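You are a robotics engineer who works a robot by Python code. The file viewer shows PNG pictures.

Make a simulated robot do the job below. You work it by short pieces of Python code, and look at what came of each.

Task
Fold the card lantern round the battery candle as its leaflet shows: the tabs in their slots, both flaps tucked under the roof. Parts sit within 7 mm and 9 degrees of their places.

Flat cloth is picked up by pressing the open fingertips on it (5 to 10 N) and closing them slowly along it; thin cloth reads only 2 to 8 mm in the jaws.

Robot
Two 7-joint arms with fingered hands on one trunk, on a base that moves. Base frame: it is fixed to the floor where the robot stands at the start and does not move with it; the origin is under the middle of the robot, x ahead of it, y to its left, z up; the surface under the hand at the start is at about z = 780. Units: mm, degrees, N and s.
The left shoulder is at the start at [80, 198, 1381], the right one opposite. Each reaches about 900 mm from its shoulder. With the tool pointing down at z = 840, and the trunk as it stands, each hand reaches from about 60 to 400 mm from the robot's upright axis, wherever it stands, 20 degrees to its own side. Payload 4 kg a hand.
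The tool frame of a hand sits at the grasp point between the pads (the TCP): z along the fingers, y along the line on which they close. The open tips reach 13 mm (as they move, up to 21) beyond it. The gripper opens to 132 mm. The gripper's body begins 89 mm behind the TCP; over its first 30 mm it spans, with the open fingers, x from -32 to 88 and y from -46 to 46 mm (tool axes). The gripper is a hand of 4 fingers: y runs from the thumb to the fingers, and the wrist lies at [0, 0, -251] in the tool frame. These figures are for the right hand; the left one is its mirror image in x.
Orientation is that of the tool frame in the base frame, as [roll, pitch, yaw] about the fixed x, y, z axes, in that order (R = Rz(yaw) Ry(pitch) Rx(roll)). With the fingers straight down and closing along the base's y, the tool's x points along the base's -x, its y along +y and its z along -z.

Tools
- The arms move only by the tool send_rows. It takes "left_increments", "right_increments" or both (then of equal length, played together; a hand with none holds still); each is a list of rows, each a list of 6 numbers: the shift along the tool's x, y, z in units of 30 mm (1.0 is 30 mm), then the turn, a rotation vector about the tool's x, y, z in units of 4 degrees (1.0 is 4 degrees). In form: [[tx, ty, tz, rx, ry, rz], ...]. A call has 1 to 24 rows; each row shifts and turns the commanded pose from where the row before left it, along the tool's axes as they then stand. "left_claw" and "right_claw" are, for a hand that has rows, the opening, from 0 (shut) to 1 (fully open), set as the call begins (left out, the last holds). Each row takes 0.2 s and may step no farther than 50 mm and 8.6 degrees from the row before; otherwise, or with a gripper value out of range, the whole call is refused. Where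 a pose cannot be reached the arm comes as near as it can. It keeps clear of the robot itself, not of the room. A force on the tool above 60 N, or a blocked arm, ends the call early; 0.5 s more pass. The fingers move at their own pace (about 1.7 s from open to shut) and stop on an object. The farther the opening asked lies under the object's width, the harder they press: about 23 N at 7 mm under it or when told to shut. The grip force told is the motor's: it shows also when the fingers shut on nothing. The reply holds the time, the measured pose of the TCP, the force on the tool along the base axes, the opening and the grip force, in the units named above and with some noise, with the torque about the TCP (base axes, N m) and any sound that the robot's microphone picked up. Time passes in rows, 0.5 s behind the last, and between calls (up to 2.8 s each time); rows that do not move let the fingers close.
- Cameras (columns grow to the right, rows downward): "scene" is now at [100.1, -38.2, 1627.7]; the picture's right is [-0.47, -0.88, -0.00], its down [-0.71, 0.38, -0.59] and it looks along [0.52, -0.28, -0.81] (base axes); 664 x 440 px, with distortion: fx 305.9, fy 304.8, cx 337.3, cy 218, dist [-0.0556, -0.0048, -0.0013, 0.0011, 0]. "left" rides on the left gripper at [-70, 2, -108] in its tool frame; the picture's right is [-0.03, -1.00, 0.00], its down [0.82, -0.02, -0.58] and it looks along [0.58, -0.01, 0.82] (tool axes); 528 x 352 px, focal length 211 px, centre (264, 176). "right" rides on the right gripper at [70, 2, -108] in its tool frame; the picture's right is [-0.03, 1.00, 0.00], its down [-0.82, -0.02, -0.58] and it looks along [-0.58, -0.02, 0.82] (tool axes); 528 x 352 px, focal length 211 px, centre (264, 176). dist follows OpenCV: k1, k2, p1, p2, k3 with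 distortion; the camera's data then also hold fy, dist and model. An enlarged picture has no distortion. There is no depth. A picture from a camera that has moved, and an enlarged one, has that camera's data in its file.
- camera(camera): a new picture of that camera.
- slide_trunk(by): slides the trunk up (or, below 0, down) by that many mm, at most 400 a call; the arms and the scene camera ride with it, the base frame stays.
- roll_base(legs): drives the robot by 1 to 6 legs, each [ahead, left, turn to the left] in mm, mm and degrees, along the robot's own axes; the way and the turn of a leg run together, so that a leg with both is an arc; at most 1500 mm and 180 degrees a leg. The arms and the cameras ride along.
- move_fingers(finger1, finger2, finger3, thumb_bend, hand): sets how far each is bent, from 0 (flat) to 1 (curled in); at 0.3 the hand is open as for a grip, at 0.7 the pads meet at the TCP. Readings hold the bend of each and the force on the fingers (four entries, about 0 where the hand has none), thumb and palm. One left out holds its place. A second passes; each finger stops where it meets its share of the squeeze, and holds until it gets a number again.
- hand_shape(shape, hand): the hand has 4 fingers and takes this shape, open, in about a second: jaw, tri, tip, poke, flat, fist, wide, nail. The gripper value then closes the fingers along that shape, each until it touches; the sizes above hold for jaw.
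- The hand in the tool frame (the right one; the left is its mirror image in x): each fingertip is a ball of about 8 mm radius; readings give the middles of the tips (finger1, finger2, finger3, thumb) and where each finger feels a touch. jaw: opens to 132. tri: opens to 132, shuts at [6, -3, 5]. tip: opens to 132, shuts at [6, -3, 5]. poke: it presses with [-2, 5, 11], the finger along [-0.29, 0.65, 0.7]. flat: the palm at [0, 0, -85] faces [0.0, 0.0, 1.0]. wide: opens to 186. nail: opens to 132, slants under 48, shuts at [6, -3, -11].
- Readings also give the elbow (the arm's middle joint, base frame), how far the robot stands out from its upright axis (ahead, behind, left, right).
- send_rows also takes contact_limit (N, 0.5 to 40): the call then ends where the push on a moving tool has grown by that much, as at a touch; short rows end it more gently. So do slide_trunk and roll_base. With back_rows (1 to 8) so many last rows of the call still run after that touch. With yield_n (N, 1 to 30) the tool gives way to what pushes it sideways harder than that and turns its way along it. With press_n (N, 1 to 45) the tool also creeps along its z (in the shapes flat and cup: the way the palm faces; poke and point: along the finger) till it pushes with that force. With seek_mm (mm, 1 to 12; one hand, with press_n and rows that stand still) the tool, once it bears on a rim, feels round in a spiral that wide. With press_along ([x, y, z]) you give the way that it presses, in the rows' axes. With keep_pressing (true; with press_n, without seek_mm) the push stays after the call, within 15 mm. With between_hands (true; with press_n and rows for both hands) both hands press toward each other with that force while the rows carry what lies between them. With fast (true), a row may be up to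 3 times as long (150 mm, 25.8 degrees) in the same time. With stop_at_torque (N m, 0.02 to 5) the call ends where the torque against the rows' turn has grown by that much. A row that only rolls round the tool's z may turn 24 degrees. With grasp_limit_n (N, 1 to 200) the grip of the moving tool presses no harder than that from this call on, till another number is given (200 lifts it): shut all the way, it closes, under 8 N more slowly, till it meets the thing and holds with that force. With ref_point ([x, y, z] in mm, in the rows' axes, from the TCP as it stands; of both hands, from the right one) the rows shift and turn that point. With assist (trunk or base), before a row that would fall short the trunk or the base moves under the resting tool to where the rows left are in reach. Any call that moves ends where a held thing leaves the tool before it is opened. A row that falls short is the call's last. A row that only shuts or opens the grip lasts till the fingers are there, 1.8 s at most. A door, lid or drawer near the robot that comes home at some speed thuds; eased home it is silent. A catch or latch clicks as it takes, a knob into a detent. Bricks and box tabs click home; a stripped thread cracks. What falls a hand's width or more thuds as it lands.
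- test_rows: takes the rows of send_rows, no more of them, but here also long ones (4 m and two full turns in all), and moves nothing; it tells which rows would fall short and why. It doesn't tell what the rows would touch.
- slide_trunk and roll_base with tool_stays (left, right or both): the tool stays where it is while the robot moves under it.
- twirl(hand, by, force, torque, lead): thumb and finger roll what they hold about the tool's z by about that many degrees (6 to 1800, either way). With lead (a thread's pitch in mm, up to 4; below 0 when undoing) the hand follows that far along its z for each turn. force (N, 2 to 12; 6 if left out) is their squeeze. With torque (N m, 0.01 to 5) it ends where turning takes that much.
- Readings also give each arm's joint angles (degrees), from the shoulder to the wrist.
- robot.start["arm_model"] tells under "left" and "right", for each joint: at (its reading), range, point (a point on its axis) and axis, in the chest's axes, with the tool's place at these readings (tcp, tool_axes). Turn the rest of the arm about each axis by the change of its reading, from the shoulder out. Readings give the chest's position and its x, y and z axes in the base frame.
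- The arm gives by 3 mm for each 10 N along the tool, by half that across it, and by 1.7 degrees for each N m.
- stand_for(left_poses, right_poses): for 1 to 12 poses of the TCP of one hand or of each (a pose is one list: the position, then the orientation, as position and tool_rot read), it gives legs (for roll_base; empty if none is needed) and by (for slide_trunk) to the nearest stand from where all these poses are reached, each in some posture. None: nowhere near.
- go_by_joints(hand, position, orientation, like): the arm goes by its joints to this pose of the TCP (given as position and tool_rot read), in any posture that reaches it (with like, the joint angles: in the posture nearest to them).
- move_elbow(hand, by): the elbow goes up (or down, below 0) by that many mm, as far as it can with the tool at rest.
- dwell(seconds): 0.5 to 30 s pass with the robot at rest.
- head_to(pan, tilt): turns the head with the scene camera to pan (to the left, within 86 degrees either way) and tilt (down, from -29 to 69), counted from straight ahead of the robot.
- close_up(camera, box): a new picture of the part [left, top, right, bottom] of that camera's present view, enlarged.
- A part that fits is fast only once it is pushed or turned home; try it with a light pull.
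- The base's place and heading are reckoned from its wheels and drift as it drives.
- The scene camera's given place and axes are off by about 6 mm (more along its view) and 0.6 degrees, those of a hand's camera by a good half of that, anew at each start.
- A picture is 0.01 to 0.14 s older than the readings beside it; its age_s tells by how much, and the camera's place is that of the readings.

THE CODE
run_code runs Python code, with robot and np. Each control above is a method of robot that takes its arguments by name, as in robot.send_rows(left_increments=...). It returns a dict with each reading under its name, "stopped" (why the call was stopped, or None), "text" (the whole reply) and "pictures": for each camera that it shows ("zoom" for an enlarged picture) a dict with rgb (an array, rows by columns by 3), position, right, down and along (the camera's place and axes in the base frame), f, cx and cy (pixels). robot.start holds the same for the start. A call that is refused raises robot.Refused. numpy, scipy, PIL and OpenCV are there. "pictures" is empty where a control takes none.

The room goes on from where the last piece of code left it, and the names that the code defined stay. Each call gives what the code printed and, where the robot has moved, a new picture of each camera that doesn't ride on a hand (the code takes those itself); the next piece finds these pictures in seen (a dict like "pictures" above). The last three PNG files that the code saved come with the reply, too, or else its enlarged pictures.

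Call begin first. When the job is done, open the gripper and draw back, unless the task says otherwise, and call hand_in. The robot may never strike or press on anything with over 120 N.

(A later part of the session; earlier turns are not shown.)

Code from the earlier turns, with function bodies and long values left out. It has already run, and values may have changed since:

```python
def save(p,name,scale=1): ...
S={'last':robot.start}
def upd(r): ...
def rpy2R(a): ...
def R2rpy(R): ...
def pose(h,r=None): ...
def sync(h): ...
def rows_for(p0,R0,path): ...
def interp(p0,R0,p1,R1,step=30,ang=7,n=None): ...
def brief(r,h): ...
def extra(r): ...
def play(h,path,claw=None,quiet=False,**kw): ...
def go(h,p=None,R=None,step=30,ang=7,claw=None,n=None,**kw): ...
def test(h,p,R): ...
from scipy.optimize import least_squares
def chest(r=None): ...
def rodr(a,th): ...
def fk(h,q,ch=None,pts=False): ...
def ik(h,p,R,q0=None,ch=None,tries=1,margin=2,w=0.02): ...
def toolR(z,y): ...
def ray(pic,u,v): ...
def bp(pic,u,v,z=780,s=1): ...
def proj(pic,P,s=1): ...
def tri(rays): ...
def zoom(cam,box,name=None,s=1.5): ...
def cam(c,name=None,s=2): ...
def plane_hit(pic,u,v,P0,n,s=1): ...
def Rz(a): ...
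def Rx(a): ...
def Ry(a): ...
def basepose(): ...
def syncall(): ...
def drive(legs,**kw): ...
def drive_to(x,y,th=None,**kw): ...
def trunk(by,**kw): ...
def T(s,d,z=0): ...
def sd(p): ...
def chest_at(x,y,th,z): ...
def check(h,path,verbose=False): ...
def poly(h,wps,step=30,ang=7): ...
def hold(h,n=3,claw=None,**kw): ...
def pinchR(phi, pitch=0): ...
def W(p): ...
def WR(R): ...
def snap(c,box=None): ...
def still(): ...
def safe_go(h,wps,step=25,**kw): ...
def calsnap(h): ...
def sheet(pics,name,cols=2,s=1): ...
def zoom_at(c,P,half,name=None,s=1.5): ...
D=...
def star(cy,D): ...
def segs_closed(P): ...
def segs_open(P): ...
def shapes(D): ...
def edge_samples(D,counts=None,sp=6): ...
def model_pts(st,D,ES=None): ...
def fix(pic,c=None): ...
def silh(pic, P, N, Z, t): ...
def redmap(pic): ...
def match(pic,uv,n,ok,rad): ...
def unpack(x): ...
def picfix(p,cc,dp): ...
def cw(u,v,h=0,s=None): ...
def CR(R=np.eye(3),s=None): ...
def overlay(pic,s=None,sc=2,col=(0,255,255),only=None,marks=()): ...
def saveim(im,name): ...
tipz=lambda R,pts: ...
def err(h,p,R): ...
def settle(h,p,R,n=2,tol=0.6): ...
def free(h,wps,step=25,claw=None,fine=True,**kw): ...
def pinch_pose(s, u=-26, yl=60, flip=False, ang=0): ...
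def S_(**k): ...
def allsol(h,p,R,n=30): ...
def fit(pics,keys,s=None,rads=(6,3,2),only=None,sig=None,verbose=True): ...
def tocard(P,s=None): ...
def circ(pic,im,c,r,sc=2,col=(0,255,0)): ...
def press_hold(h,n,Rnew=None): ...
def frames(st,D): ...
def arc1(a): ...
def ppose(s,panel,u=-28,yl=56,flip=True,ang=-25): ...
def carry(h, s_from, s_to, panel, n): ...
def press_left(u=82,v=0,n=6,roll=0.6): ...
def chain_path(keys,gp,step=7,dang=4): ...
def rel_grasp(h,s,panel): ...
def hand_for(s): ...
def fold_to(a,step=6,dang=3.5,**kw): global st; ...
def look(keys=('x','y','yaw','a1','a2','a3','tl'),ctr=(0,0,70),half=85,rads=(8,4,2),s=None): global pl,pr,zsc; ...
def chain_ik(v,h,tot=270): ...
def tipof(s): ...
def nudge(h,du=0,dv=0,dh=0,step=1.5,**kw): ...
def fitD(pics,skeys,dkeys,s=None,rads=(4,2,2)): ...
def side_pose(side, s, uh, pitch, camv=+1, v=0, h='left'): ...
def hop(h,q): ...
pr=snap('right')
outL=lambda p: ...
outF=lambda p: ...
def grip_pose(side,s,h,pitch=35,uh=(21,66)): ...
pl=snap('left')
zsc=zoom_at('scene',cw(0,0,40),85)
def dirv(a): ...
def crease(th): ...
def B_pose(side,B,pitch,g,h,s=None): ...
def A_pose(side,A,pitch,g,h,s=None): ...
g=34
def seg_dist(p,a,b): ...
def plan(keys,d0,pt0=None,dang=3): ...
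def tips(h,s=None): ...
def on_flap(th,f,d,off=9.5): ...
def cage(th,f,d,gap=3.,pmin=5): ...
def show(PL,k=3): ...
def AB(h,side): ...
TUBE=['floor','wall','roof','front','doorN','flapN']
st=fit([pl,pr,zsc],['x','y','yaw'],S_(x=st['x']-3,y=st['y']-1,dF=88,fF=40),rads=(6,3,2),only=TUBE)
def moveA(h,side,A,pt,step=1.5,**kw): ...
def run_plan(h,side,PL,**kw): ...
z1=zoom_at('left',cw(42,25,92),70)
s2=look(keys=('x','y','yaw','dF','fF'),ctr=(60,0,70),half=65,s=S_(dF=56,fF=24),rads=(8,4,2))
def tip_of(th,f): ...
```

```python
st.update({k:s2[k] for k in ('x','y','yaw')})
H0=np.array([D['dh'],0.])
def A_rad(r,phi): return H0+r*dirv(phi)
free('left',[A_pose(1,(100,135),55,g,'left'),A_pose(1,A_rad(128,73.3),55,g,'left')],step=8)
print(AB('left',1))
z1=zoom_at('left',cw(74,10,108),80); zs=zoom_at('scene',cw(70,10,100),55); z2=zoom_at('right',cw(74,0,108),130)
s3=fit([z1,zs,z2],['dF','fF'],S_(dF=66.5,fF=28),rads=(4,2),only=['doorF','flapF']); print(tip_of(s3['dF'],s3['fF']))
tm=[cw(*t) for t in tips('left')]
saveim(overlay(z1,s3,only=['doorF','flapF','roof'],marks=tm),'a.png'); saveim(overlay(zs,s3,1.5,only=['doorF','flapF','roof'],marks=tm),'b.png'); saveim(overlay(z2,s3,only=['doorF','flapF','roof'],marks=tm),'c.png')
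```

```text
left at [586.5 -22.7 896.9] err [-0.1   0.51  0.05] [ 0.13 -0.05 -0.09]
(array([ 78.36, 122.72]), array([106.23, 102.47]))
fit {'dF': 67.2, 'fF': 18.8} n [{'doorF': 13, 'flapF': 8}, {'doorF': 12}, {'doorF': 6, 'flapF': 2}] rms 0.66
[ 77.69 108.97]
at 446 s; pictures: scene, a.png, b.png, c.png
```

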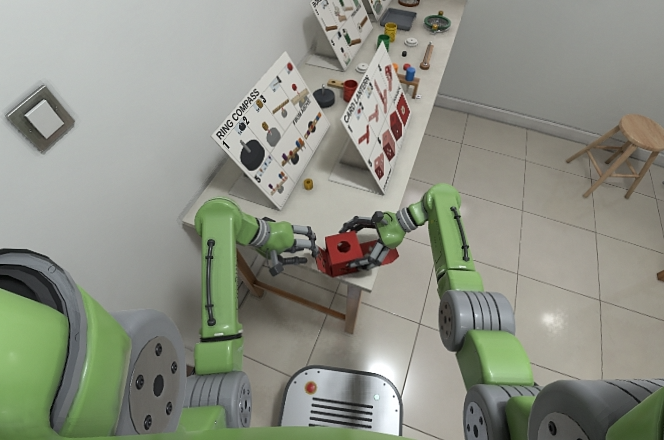

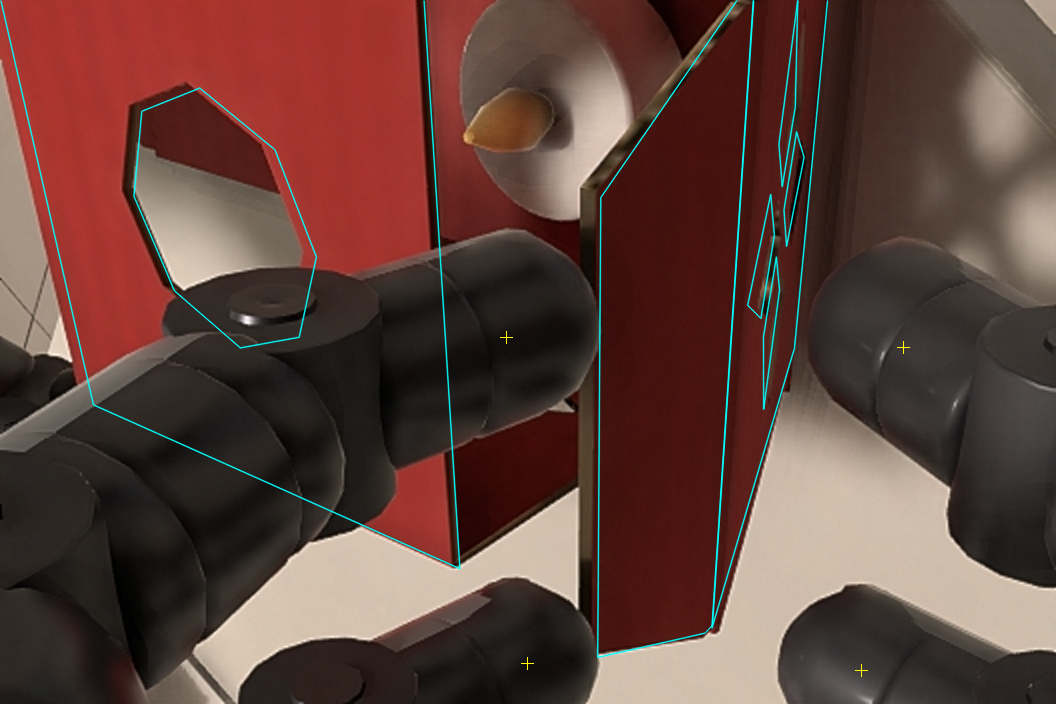

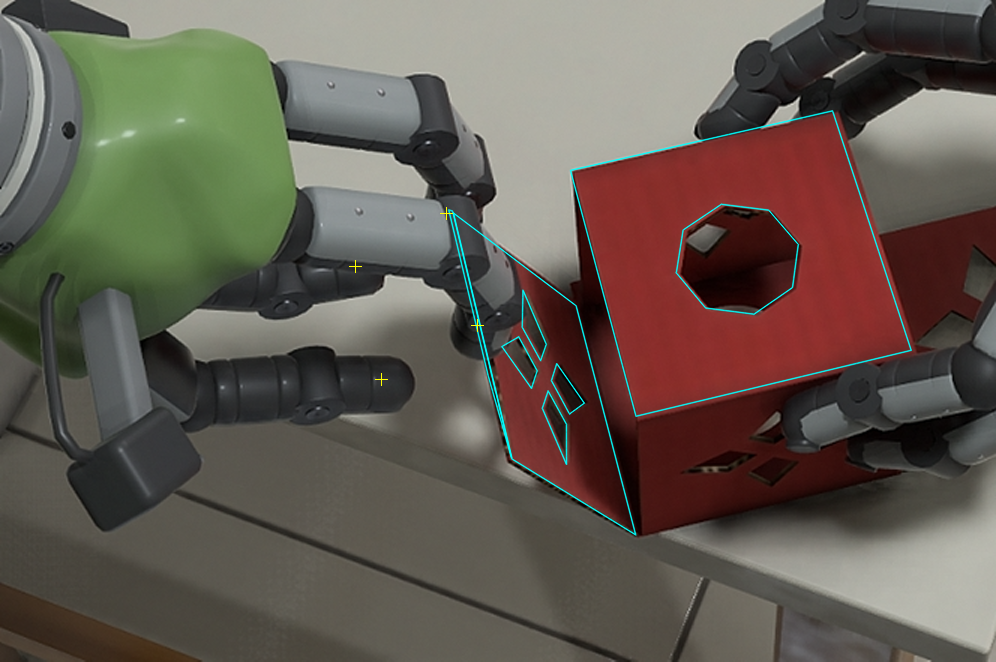

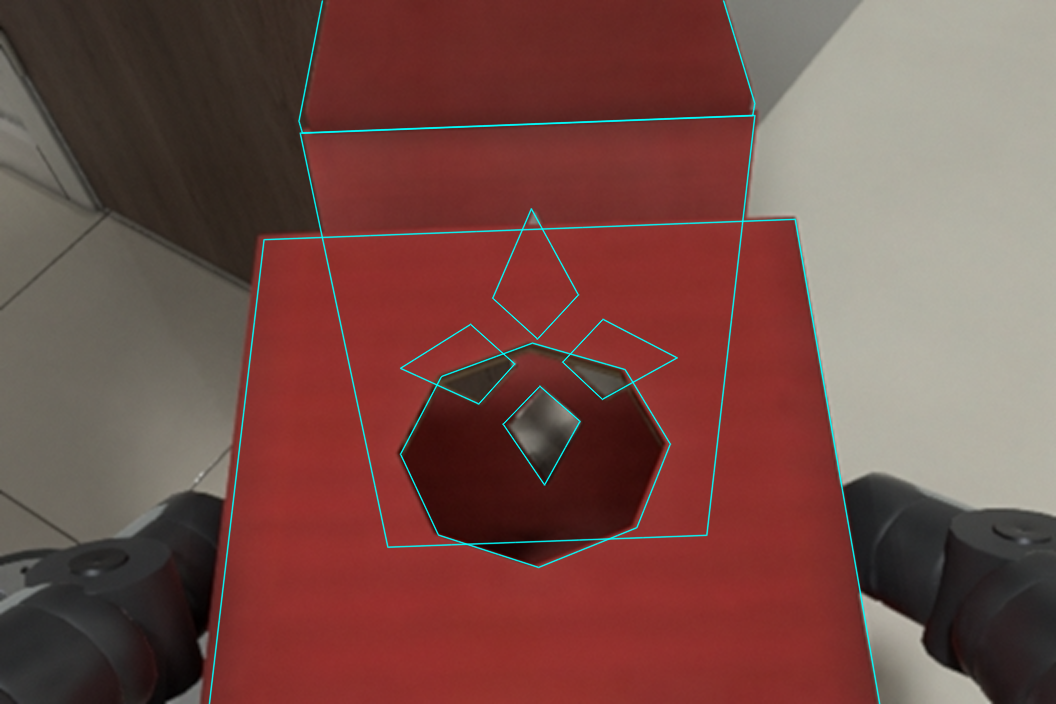

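```python
def pathA(h,side,pts,step=1.5,**kw):
    path=poly(h,[A_pose(side,a,pt,g,h) for a,pt in pts],step=step,ang=3); r=play(h,path,**kw)
    A,B=AB(h,side); print('  wanted A',np.array(pts[-1][0]),'got',A,B,'r',round(np.linalg.norm(A-H0),1),r.get(h+'_touch'),'other',S['last'][('right' if h=='left' else 'left')+'_force']); return r
sync('left')
r=pathA('left',1,[(A_rad(127,72.3),55),(A_rad(120,72.3),55)],contact_limit=9)
r=pathA('left',1,[(A_rad(113,72.3),55)],contact_limit=7)
def lookF(h,side,th,f,ctr=(62,10,98),rads=(6,3,2)):
    global z1,zs,z2
    k=('dF','fF') if side>0 else ('dN','fN'); n='F' if side>0 else 'N'; c=cw(side*ctr[0],ctr[1],ctr[2])
    z1=zoom_at(h,c,90); zs=zoom_at('scene',c,55); z2=zoom_at('right' if h=='left' else 'left',c,130)
    s3=fit([z1,zs,z2],list(k),S_(**{k[0]:th,k[1]:f}),rads=rads,only=['door'+n,'flap'+n]); print('tip',tip_of(s3[k[0]],s3[k[1]]))
    tm=[cw(*t) for t in tips(h)]; on=['door'+n,'flap'+n,'roof']
    saveim(overlay(z1,s3,only=on,marks=tm),'a.png'); saveim(overlay(zs,s3,1.5,only=on,marks=tm),'b.png'); saveim(overlay(z2,s3,only=on,marks=tm),'c.png'); return s3
s3=lookF('left',1,59,60)
```

```text
left pos [585.3 -21.9 890.7] rot [144.9  -0.1 -66.6] F [ 0.4 -0.3  0.5] w 17.8 ff [0.4, 0.6, 0.1, 0.0, 0.1, 0.0] stop None t 447.6
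   > left joints allow a turn about the tool's z of: [150.0, -50.0]
  wanted A [ 78.18 114.32] got [ 77.57 116.52] [105.44  96.27] r 121.9 [[-17.4, 13.6, 10.8], [18.2, 12.9, 11.0], None, None] other [0.2, 0.3, 0.4]
left pos [583.  -21.2 883.1] rot [144.9  -0.1 -66.6] F [-0.1  0.6 -0.4] w 17.3 ff [0.0, 0.0, 0.0, 0.0, 0.1, 0.0] stop None t 449.1
   > left joints allow a turn about the tool's z of: [150.0, -50.0]
  wanted A [ 76.06 107.65] got [ 75.74 108.92] [103.61  88.67] r 114.1 None other [-0.2, -0.4, 1.5]
fit {'dF': 62.2, 'fF': 29.7} n [{'doorF': 1, 'flapF': 1}, {'doorF': 15}, {'doorF': 8, 'flapF': 2}] rms 0.71
tip [ 81.63 105.77]
at 449 s; pictures: scene, a.png, b.png, c.png
```

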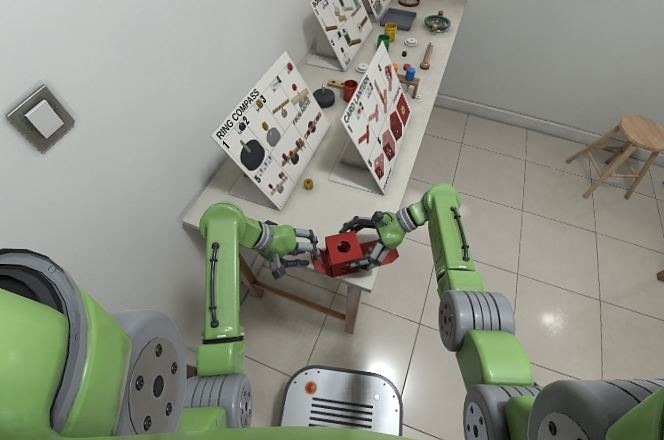

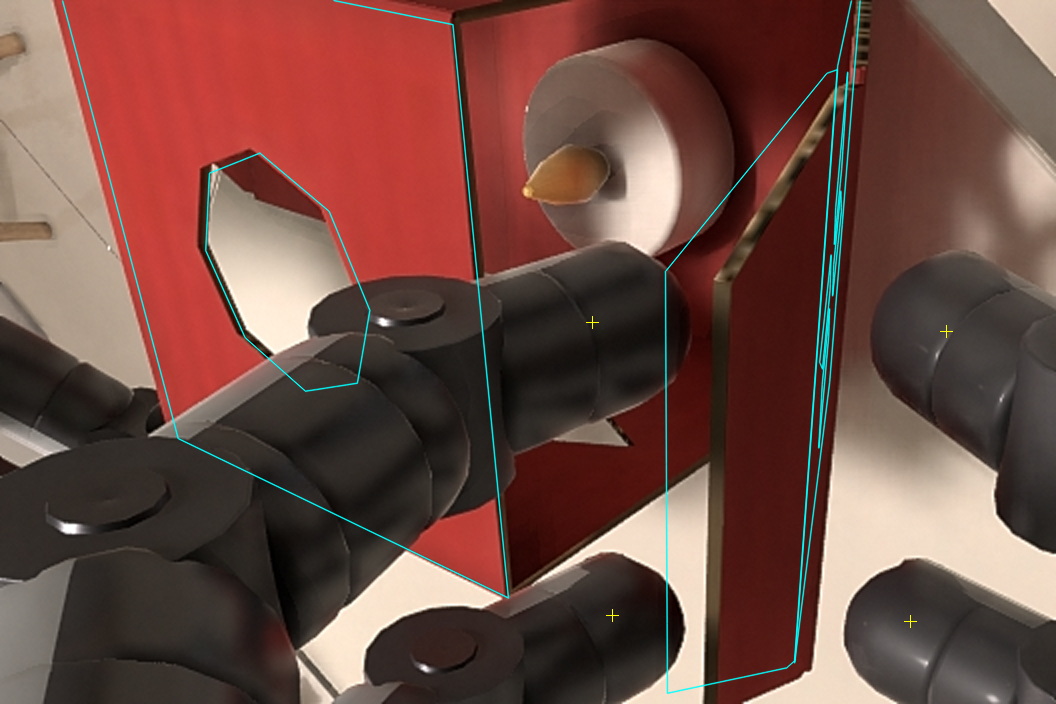

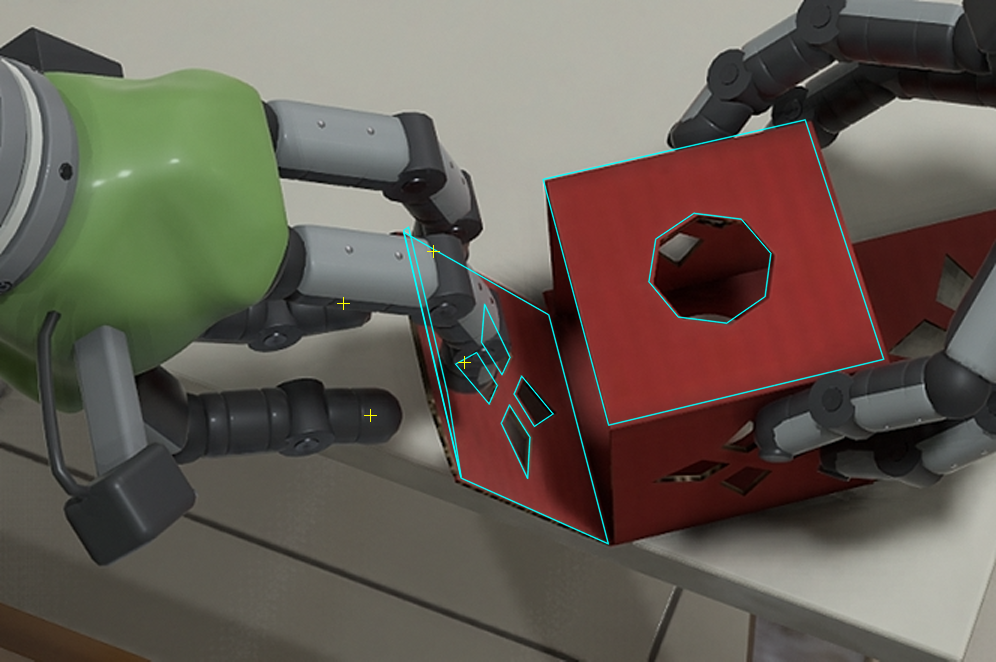

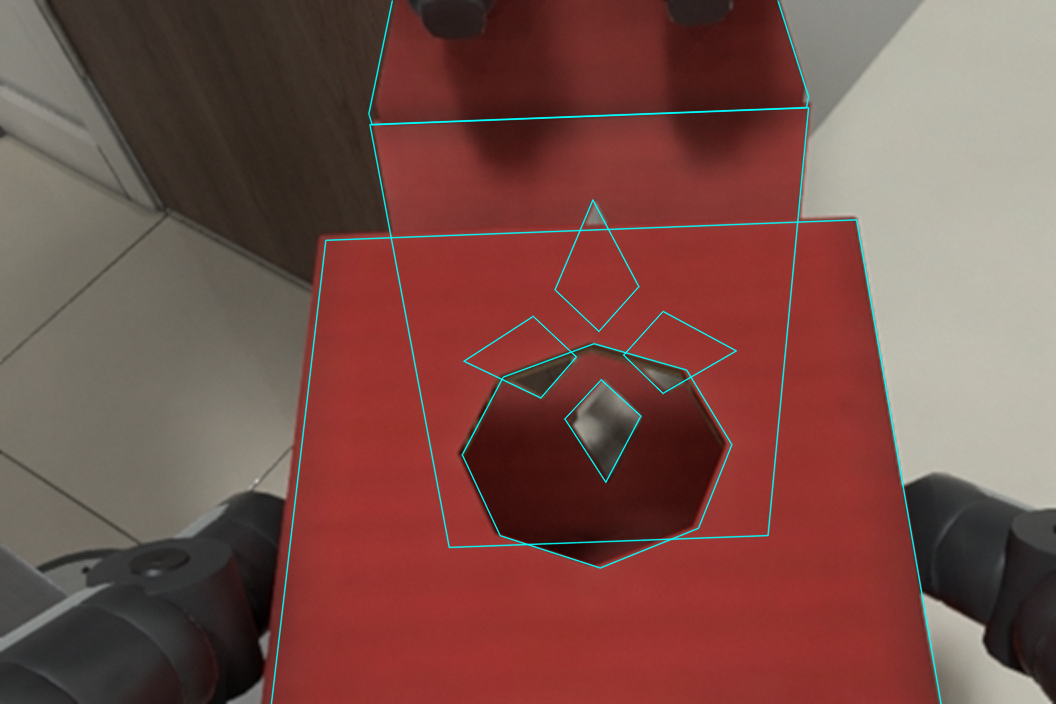

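```python
def M_pose(side,M,pitch,h,s=None): return side_pose(side,s or st,M,pitch,1,h=h)
sync('left')
pathA('left',1,[(A_rad(140,73),55)],step=6)
hold('left',4,claw=0,grasp_limit_n=14)
wp=[M_pose(1,A_rad(142,70),78,'left')]
path=poly('left',wp+[M_pose(1,A_rad(86,64),78,'left')]); w,qs=check('left',path); print(w,qs[3].round(0),qs[-1].round(0))
free('left',wp)
print(tips('left'))
s3=lookF('left',1,66,21,ctr=(70,10,105))
```

```text
left pos [591.1 -21.7 907.6] rot [145.    0.4 -66.7] F [-0.8 -0.3  0. ] w 17.4 ff [0.0, 0.0, 0.0, 0.0, 0.1, 0.0] stop None t 450.5
   > left joints allow a turn about the tool's z of: [160.0, -40.0]
  wanted A [ 82.63 133.88] got [ 82.97 133.4 ] [110.87 113.18] r 139.6 None other [-0.1, -0.3, 1.1]
left pos [590.9 -21.8 907.6] rot [145.    0.4 -66.7] F [-0.2  0.1 -1. ] w 0.2 ff [0.0, 0.1, 0.0, 0.0, 0.0, 0.0] stop None t 452.1
   > left joints allow a turn about the tool's z of: [160.0, -40.0]
0.002645237158436282 [  -4.  -34.   68.   80.   65. -140.   -7.] [  -5.  -29.   57.   80.   56. -127.  -15.]
left at [581.9 -24.1 918.6] err [ 0.86  0.34 -0.27] [0.01 0.22 0.01]
[[ 82.19  18.32 134.05]
 [ 85.16 -17.77 136.15]
 [ 95.57 -18.28 132.65]
 [ 93.18  17.52 132.37]]
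fit {'dF': 61.1, 'fF': 36.8} n [{'doorF': 14, 'flapF': 1}, {'doorF': 22, 'flapF': 5}, {'doorF': 8, 'flapF': 3}] rms 0.81
tip [ 80.27 104.69]
at 455 s; pictures: scene, a.png, b.png, c.png
```

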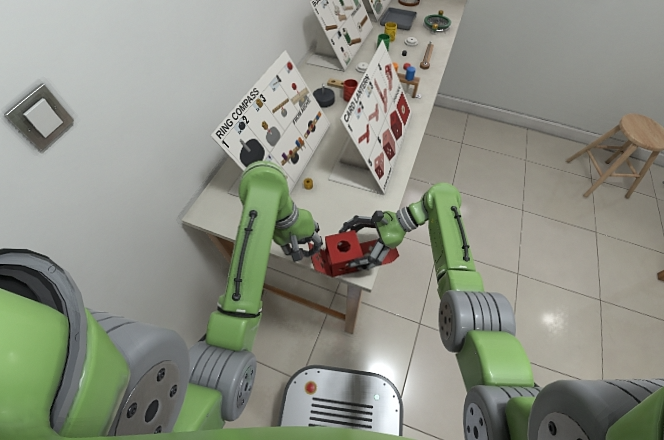

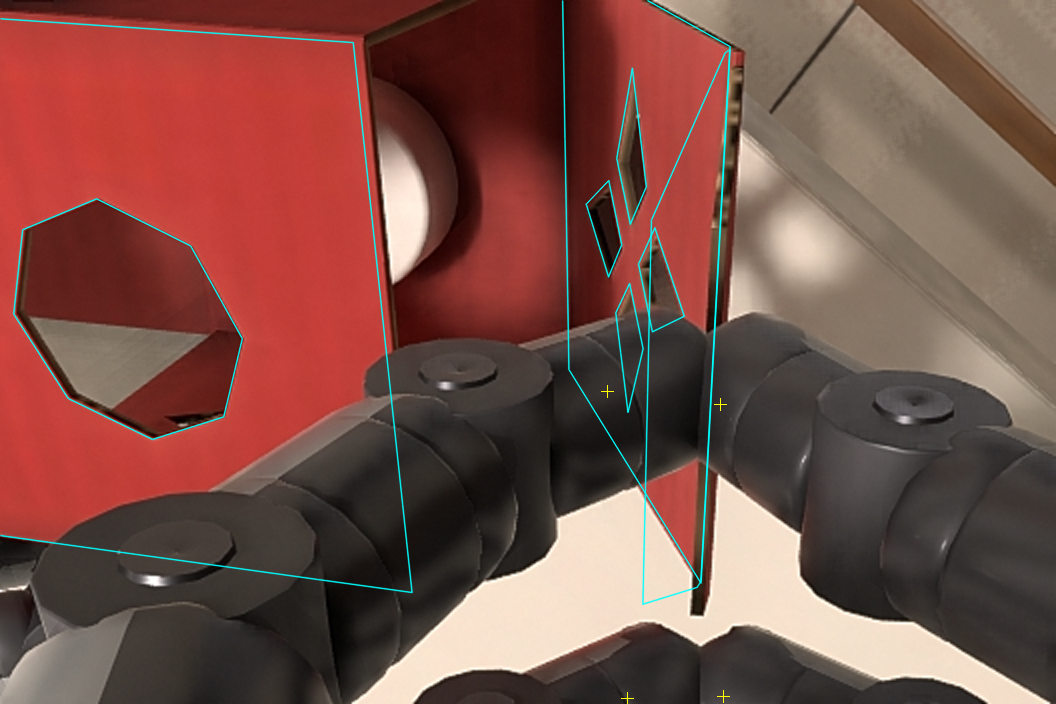

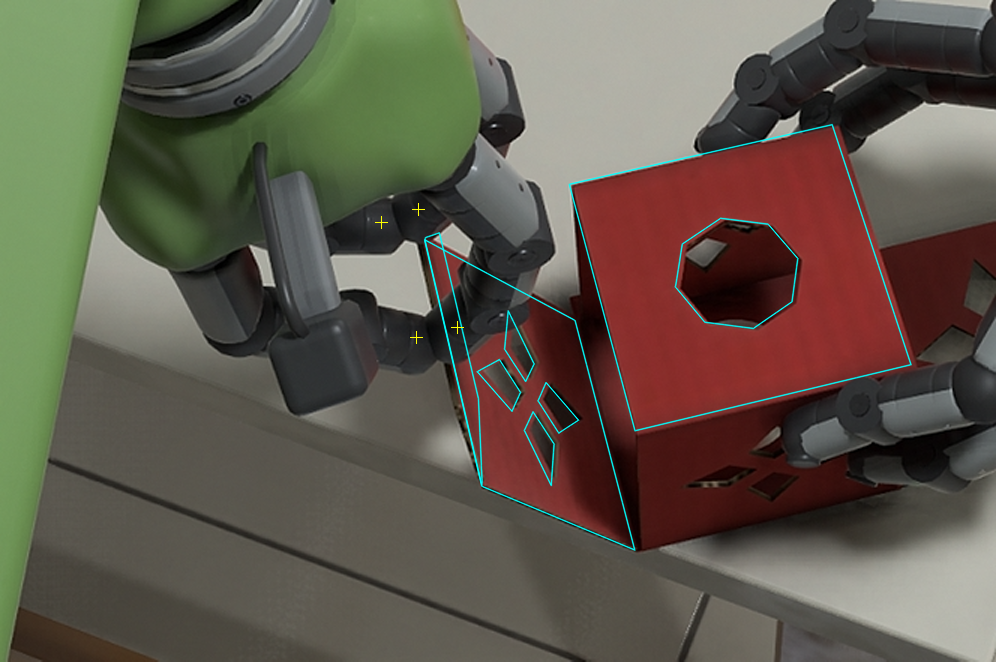

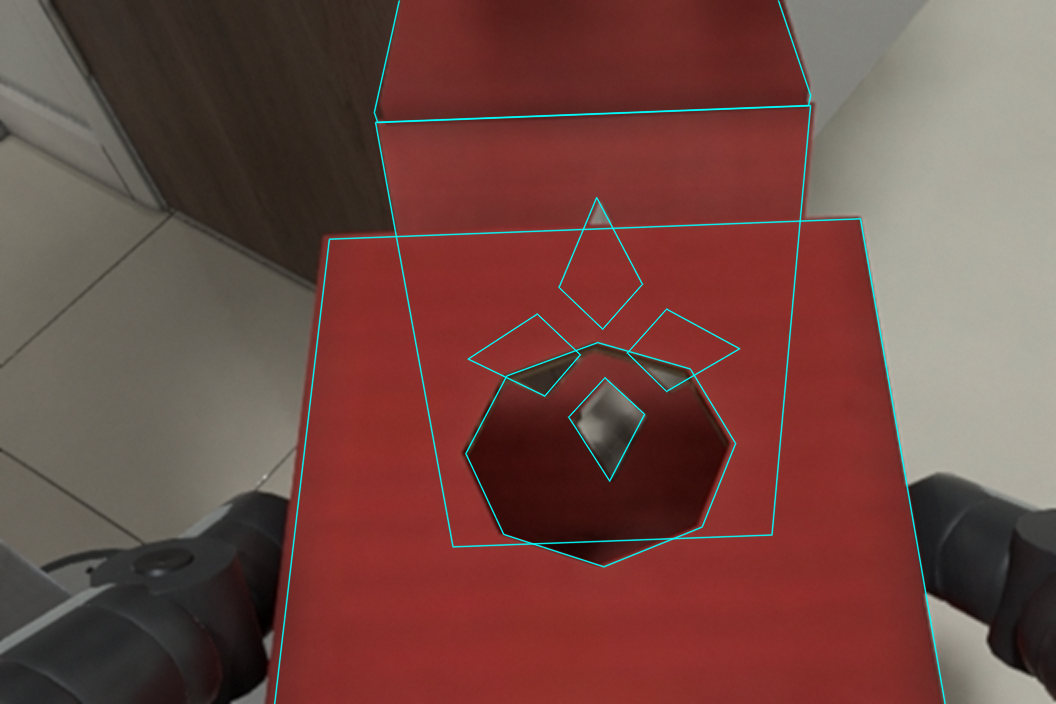

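```python
def tip_from_ray(pic,u,v,sc,th,vv=None):
    # flap angle whose tip edge projects onto that pixel's plane (along v)
    q=fix(pic); o,d=ray(q,(u+.5)/sc-.5,(v+.5)/sc-.5); o=tocard(o); d=Rz(-st['yaw'])@d
    o2=np.array([abs(o[0]) if False else o[0],o[2]]); d2=np.array([d[0],d[2]]); d2/=np.linalg.norm(d2); return o2,d2
o2,d2=tip_from_ray(z1,698,610,2,61); print(o2,d2)
for th in (60,61,62):
    fs=np.arange(0,60,0.5); e=[abs(np.cross(np.r_[d2,0],np.r_[tip_of(th,f)-o2,0])[2]) for f in fs]; f=fs[np.argmin(e)]; print(th,f,tip_of(th,f))
tp=tip_of(61,fs[np.argmin([abs(np.cross(np.r_[d2,0],np.r_[tip_of(61,f)-o2,0])[2]) for f in fs])])
ph=np.degrees(np.arctan2(*(tp-H0)[::-1])); print(ph,np.linalg.norm(tp-H0))
def pathM(h,side,pts,step=1.5,**kw):
    path=poly(h,[M_pose(side,a,pt,h) for a,pt in pts],step=step,ang=3); r=play(h,path,**kw)
    t=tips(h); M=np.array([side*t[:,0].mean(),t[:,2].mean()]); print('  wanted M',np.array(pts[-1][0]),'got',M,'r',round(np.linalg.norm(M-H0),1),r.get(h+'_touch'),'other',S['last'][('right' if h=='left' else 'left')+'_force']); return r
sync('left')
r=pathM('left',1,[(tp+16*dirv(78),78),(tp+8*dirv(78),78)],step=3)
r=pathM('left',1,[(A_rad(113,ph+0.5),78)],contact_limit=9)
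z1=zoom_at('left',cw(85,18,100),80,'a.png',2); zs=zoom_at('scene',cw(70,10,90),55,'b.png')
```

```text
[108.25 243.6 ] [-0.14 -0.99]
60 25.0 [ 88.01 104.04]
61 21.0 [ 88.14 104.63]
62 17.5 [ 88.01 105.16]
66.06477390330704 114.4739280009845
left pos [583.5 -24.2 895.6] rot [167.7   0.1 -66.9] F [-0.8  0.7  0.7] w 0.2 ff [0.1, 0.0, 0.1, 0.0, 0.0, 0.0] stop None t 456.9
   > left joints allow a turn about the tool's z of: [180.0, -190.0]
  wanted M [ 89.81 112.45] got [ 90.41 110.81] r 121.0 None other [-0.2, -0.9, -0.8]
left pos [580.9 -25.1 889.3] rot [167.7   0.2 -66.9] F [0.  1.3 1.5] w 0.2 ff [0.0, 0.0, 0.0, 0.0, 0.0, 0.1] stop None t 458.5
   > left joints allow a turn about the tool's z of: [180.0, -200.0]
  wanted M [ 86.64 103.68] got [ 88.17 104.81] r 114.7 None other [-0.1, 0.3, 1.0]
at 459 s; pictures: scene, a.png, b.png
```

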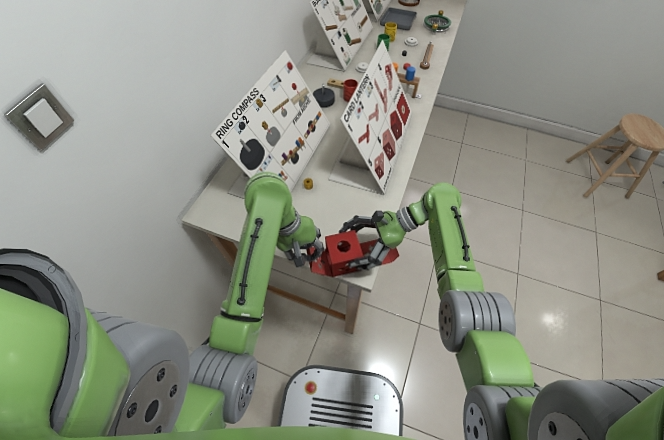

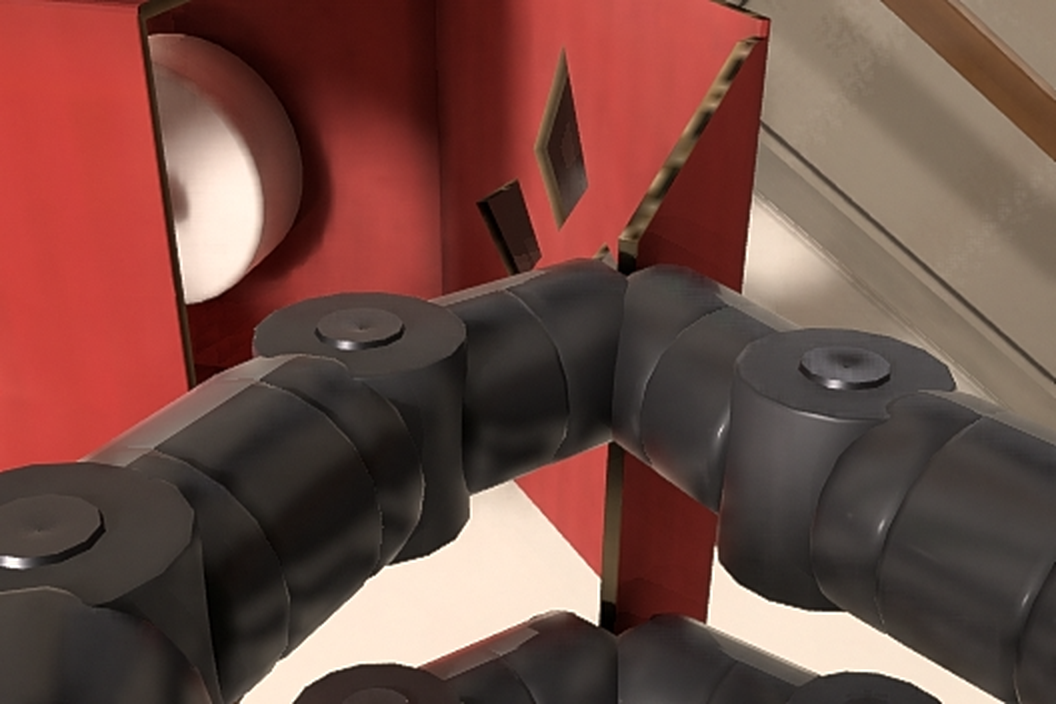

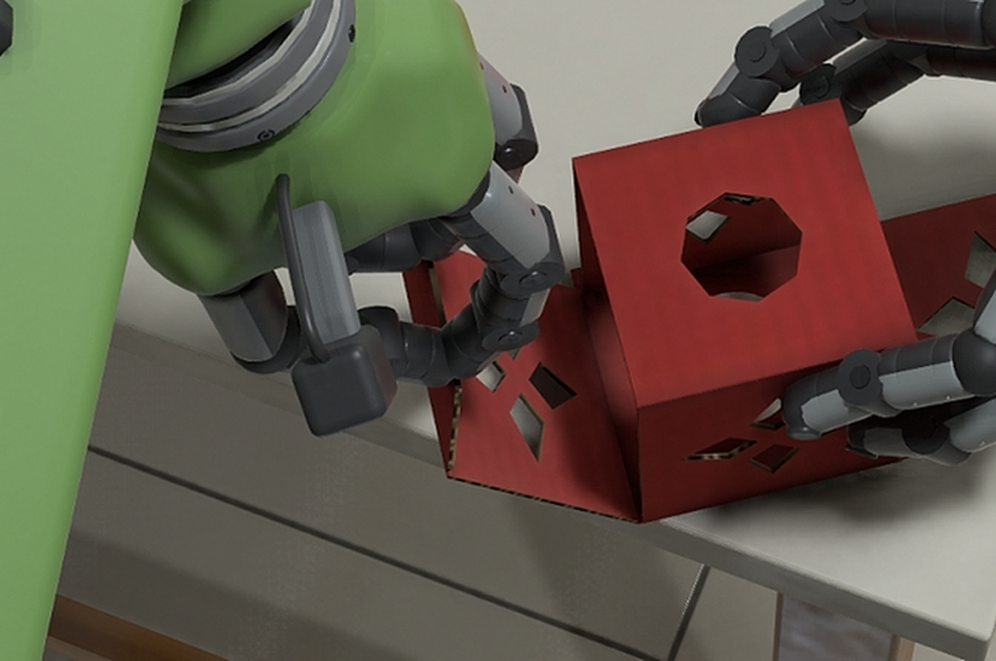

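```python
r=pathM('left',1,[(A_rad(100,66),80)],contact_limit=7)
s3=lookF('left',1,48,85,ctr=(80,10,80),rads=(8,4,2))
```

```text
left pos [576.5 -27.1 875.6] rot [169.8   0.1 -66.9] F [ 0.3 -0.4  1.2] w 0.2 ff [0.0, 0.0, 0.0, 0.0, 0.0, 0.0] stop None t 460.7
   > left joints allow a turn about the tool's z of: [170.0, -200.0]
  wanted M [82.37 91.35] got [83.31 91.4 ] r 100.4 None other [-1.5, 0.0, 1.0]
fit {'dF': 47.3, 'fF': 79.8} n [{'doorF': 12, 'flapF': 5}, {'doorF': 21}, {'doorF': 11}] rms 0.7
tip [84.21 86.9 ]
at 461 s; pictures: scene, a.png, b.png, c.png
```

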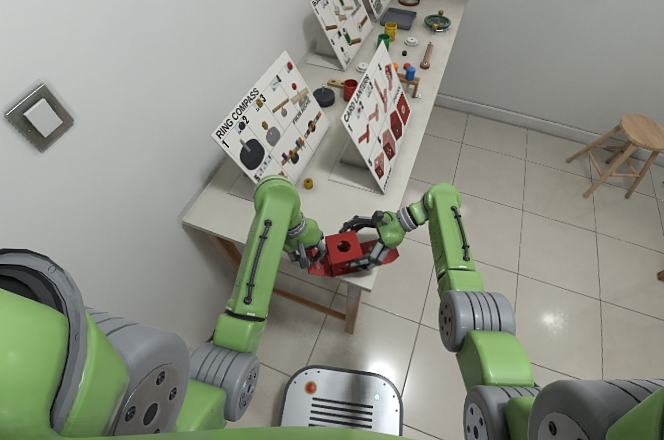

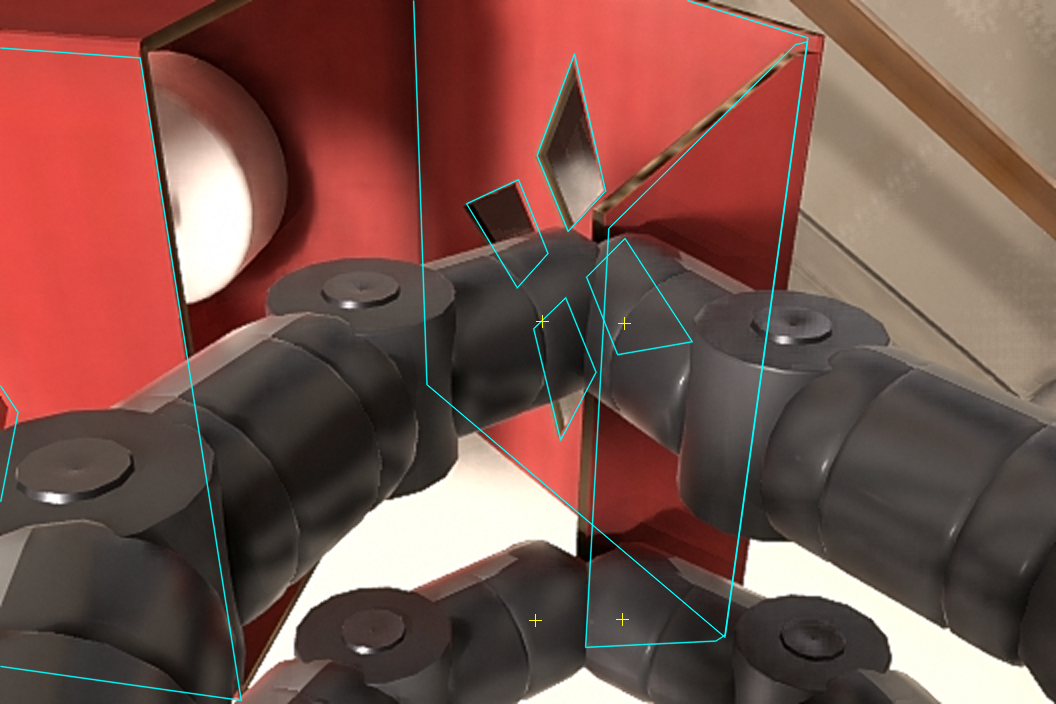

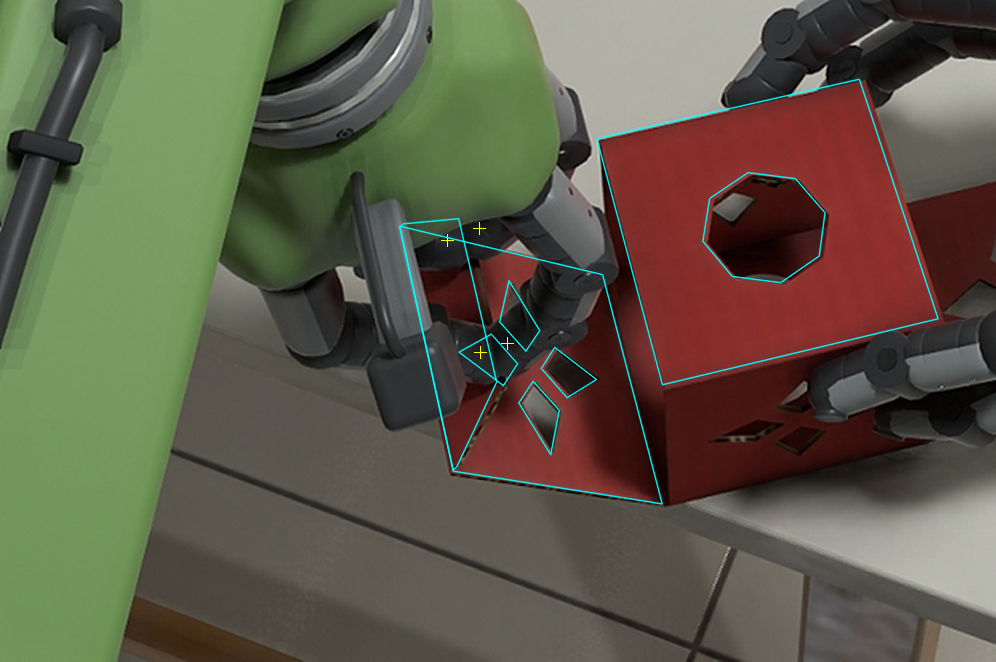

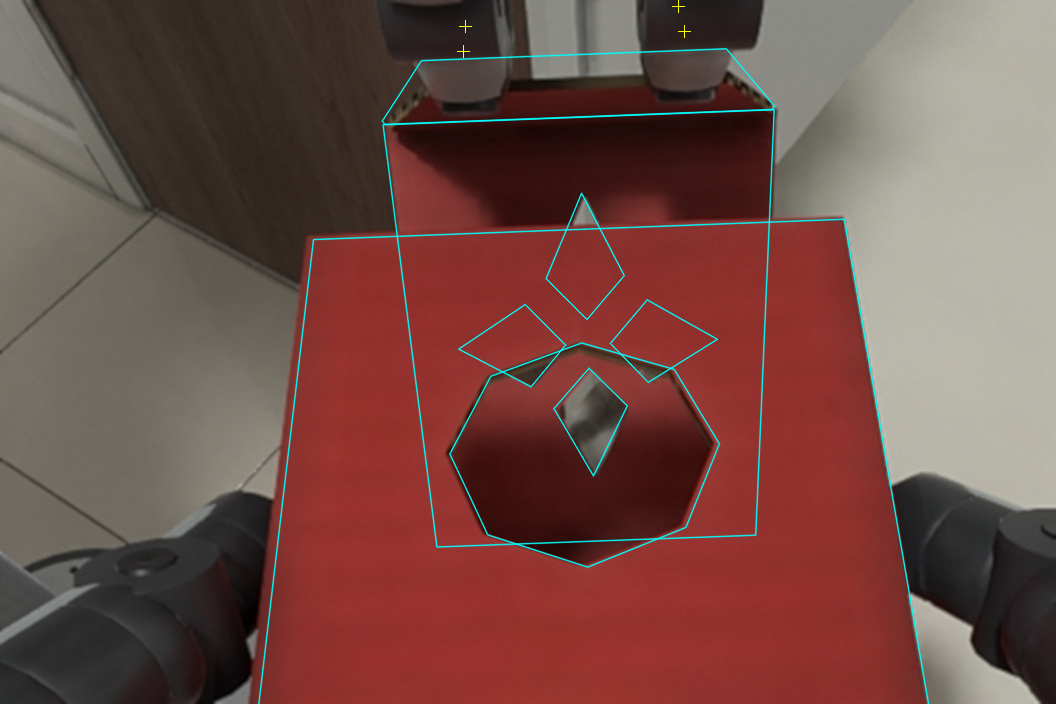

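```python
def solve_tf(side,obs,x0):
    # obs: (pic, scale, kind, v, (u,v)); kind 'tip' or 'crease'
    def f(x):
        out=[]
        for pic,sc,kind,vv,uv in obs:
            p=tip_of(*x) if kind=='tip' else crease(x[0]); out+=list((proj(fix(pic),cw(side*p[0],vv,p[1]),sc)[0]-uv)/(pic['f']*sc/np.linalg.norm(cw(side*p[0],vv,p[1])-pic['position'])))
        return np.r_[out,(np.array(x)-x0)*0.01]
    s=least_squares(f,x0); print('door,flap',s.x,'tip',tip_of(*s.x),'resid mm',s.fun[:-2]); return s.x
solve_tf(1,[(z1,2,'tip',26.2,(598,213)),(z1,2,'crease',39.8,(815,42)),(z2,2,'tip',-26.2,(727,75)),(z2,2,'tip',26.2,(430,88))],[47,90])
r=pathM('left',1,[(A_rad(88,66),84)],contact_limit=7)
z1=zoom_at('left',cw(80,10,75),90,'a.png',2); z2=zoom_at('right',cw(70,0,80),130,'c.png',2); zs=zoom_at('scene',cw(70,10,70),55,'b.png')
```

```text
door,flap [46.29 88.27] tip [82.51 83.49] resid mm [-0.23  0.18  0.32 -0.68 -0.6   0.17 -1.08 -0.13]
left pos [571.5 -29.4 865.1] rot [173.7   0.2 -67. ] F [-0.2 -0.3  1. ] w 0.2 ff [0.1, 0.1, 0.1, 0.0, 0.0, 0.0] stop None t 463.0
   > left joints allow a turn about the tool's z of: [180.0, -190.0]
  wanted M [77.49 80.39] got [78.01 80.5 ] r 88.3 None other [0.4, 0.1, 0.6]
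at 463 s; pictures: scene, a.png, c.png, b.png
```

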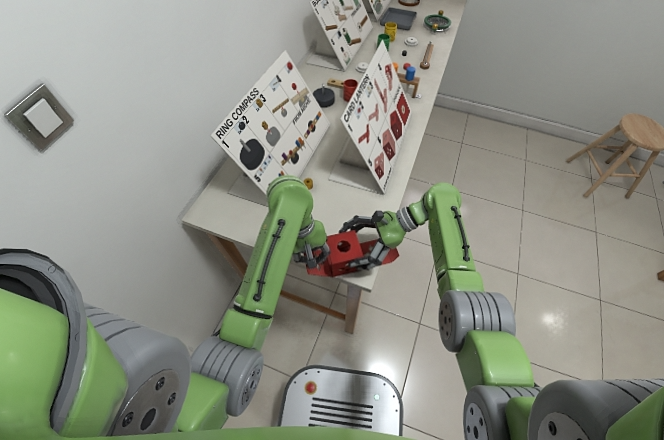

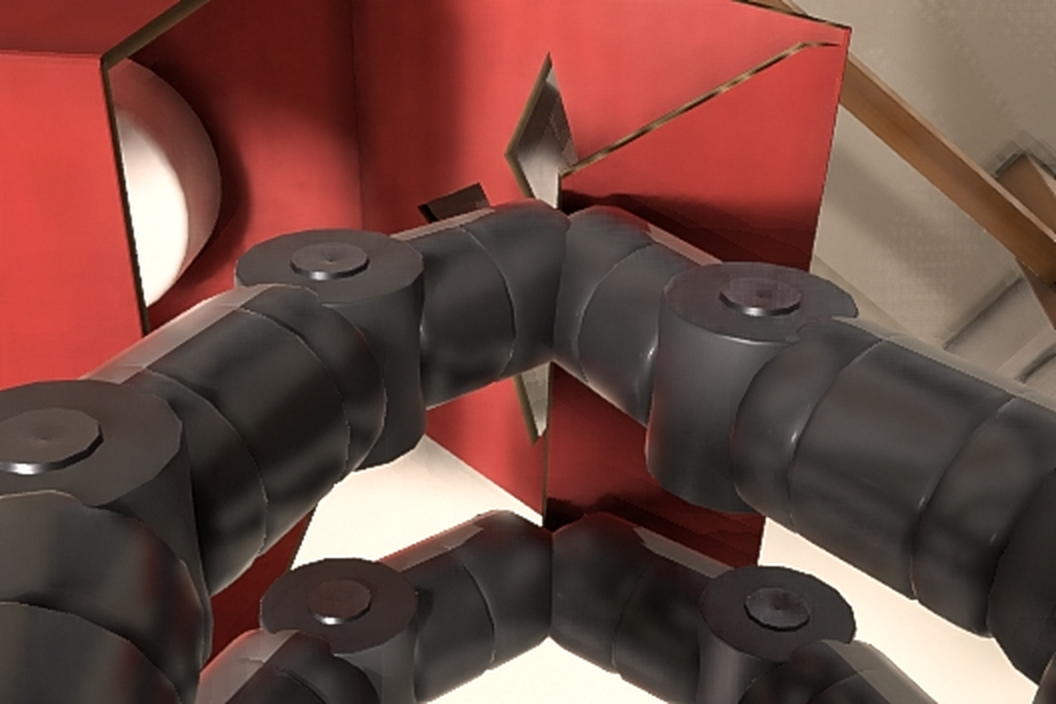

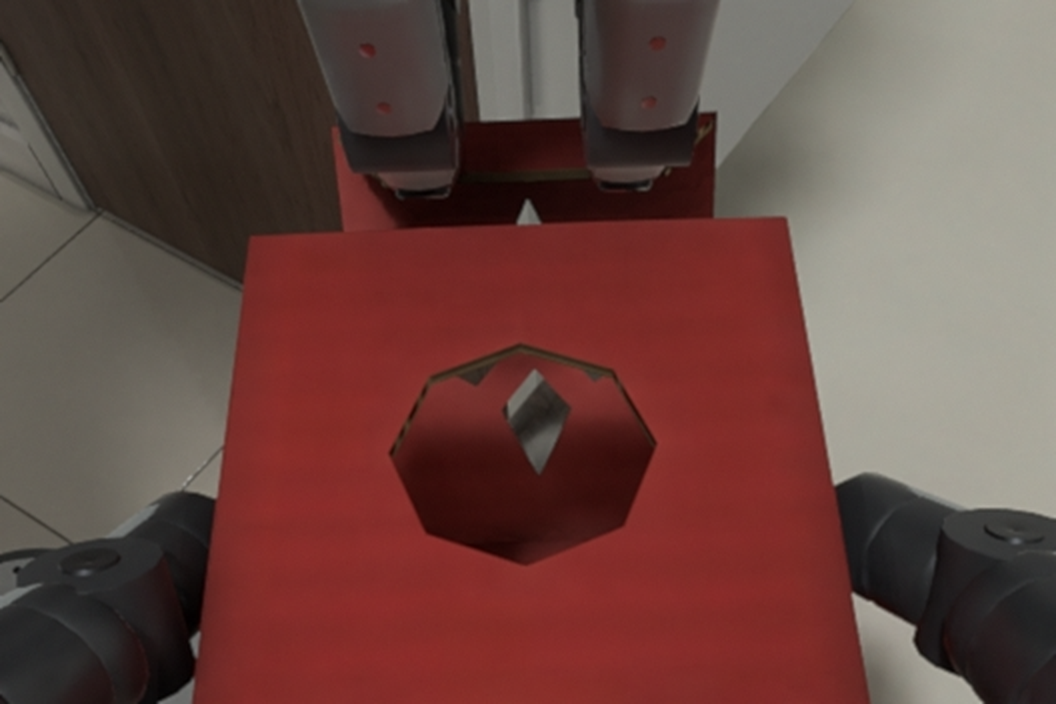

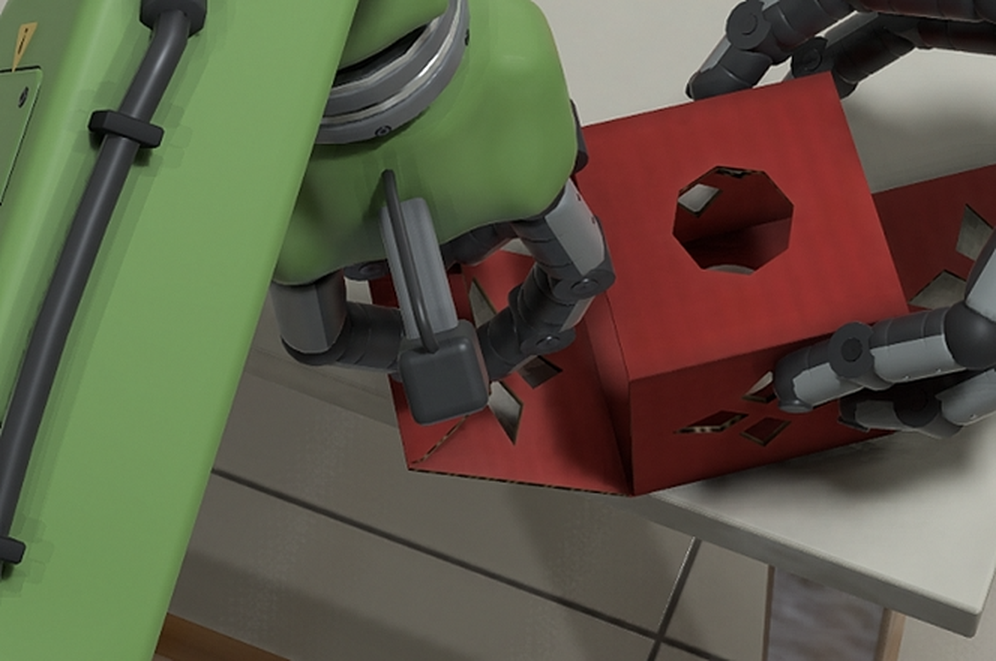

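```python
solve_tf(1,[(z1,2,'tip',26.2,(561,176)),(z1,2,'crease',39.8,(846,34)),(z2,2,'tip',0,(525,176))],[45,110])
r=pathM('left',1,[(A_rad(125,66),80)],step=3)
hold('left',4,claw=18/132)
free('left',[A_pose(1,(105,112),45,g,'left')],step=8)
z1=zoom_at('left',cw(80,10,80),100,'a.png',2); z2=zoom_at('right',cw(70,0,80),130,'c.png',2); zs=zoom_at('scene',cw(70,10,70),55,'b.png')
```

```text
door,flap [ 44.24 118.78] tip [77.56 69.42] resid mm [ 0.01  0.11 -0.09 -0.5  -0.62  0.06]
left pos [585.8 -23.2 899.4] rot [169.9   0.2 -66.9] F [ 1.  -0.1  0.2] w 0.2 ff [0.1, 0.0, 0.0, 0.0, 0.0, 0.0] stop None t 466.1
   > left joints allow a turn about the tool's z of: [180.0, -190.0]
  wanted M [ 92.54 114.19] got [ 93.25 115.2 ] r 126.2 None other [-0.3, -0.6, 0.1]
left pos [586.  -23.4 899.1] rot [169.9   0.2 -66.9] F [-0.5 -0.4 -0.7] w 18.4 ff [0.0, 0.1, 0.1, 0.0, 0.0, 0.0] stop None t 467.7
   > left joints allow a turn about the tool's z of: [180.0, -190.0]
left at [608.  -11.2 882. ] err [ 1.62 -0.99  1.51] [0.11 0.26 0.51]
at 471 s; pictures: scene, a.png, c.png, b.png
```

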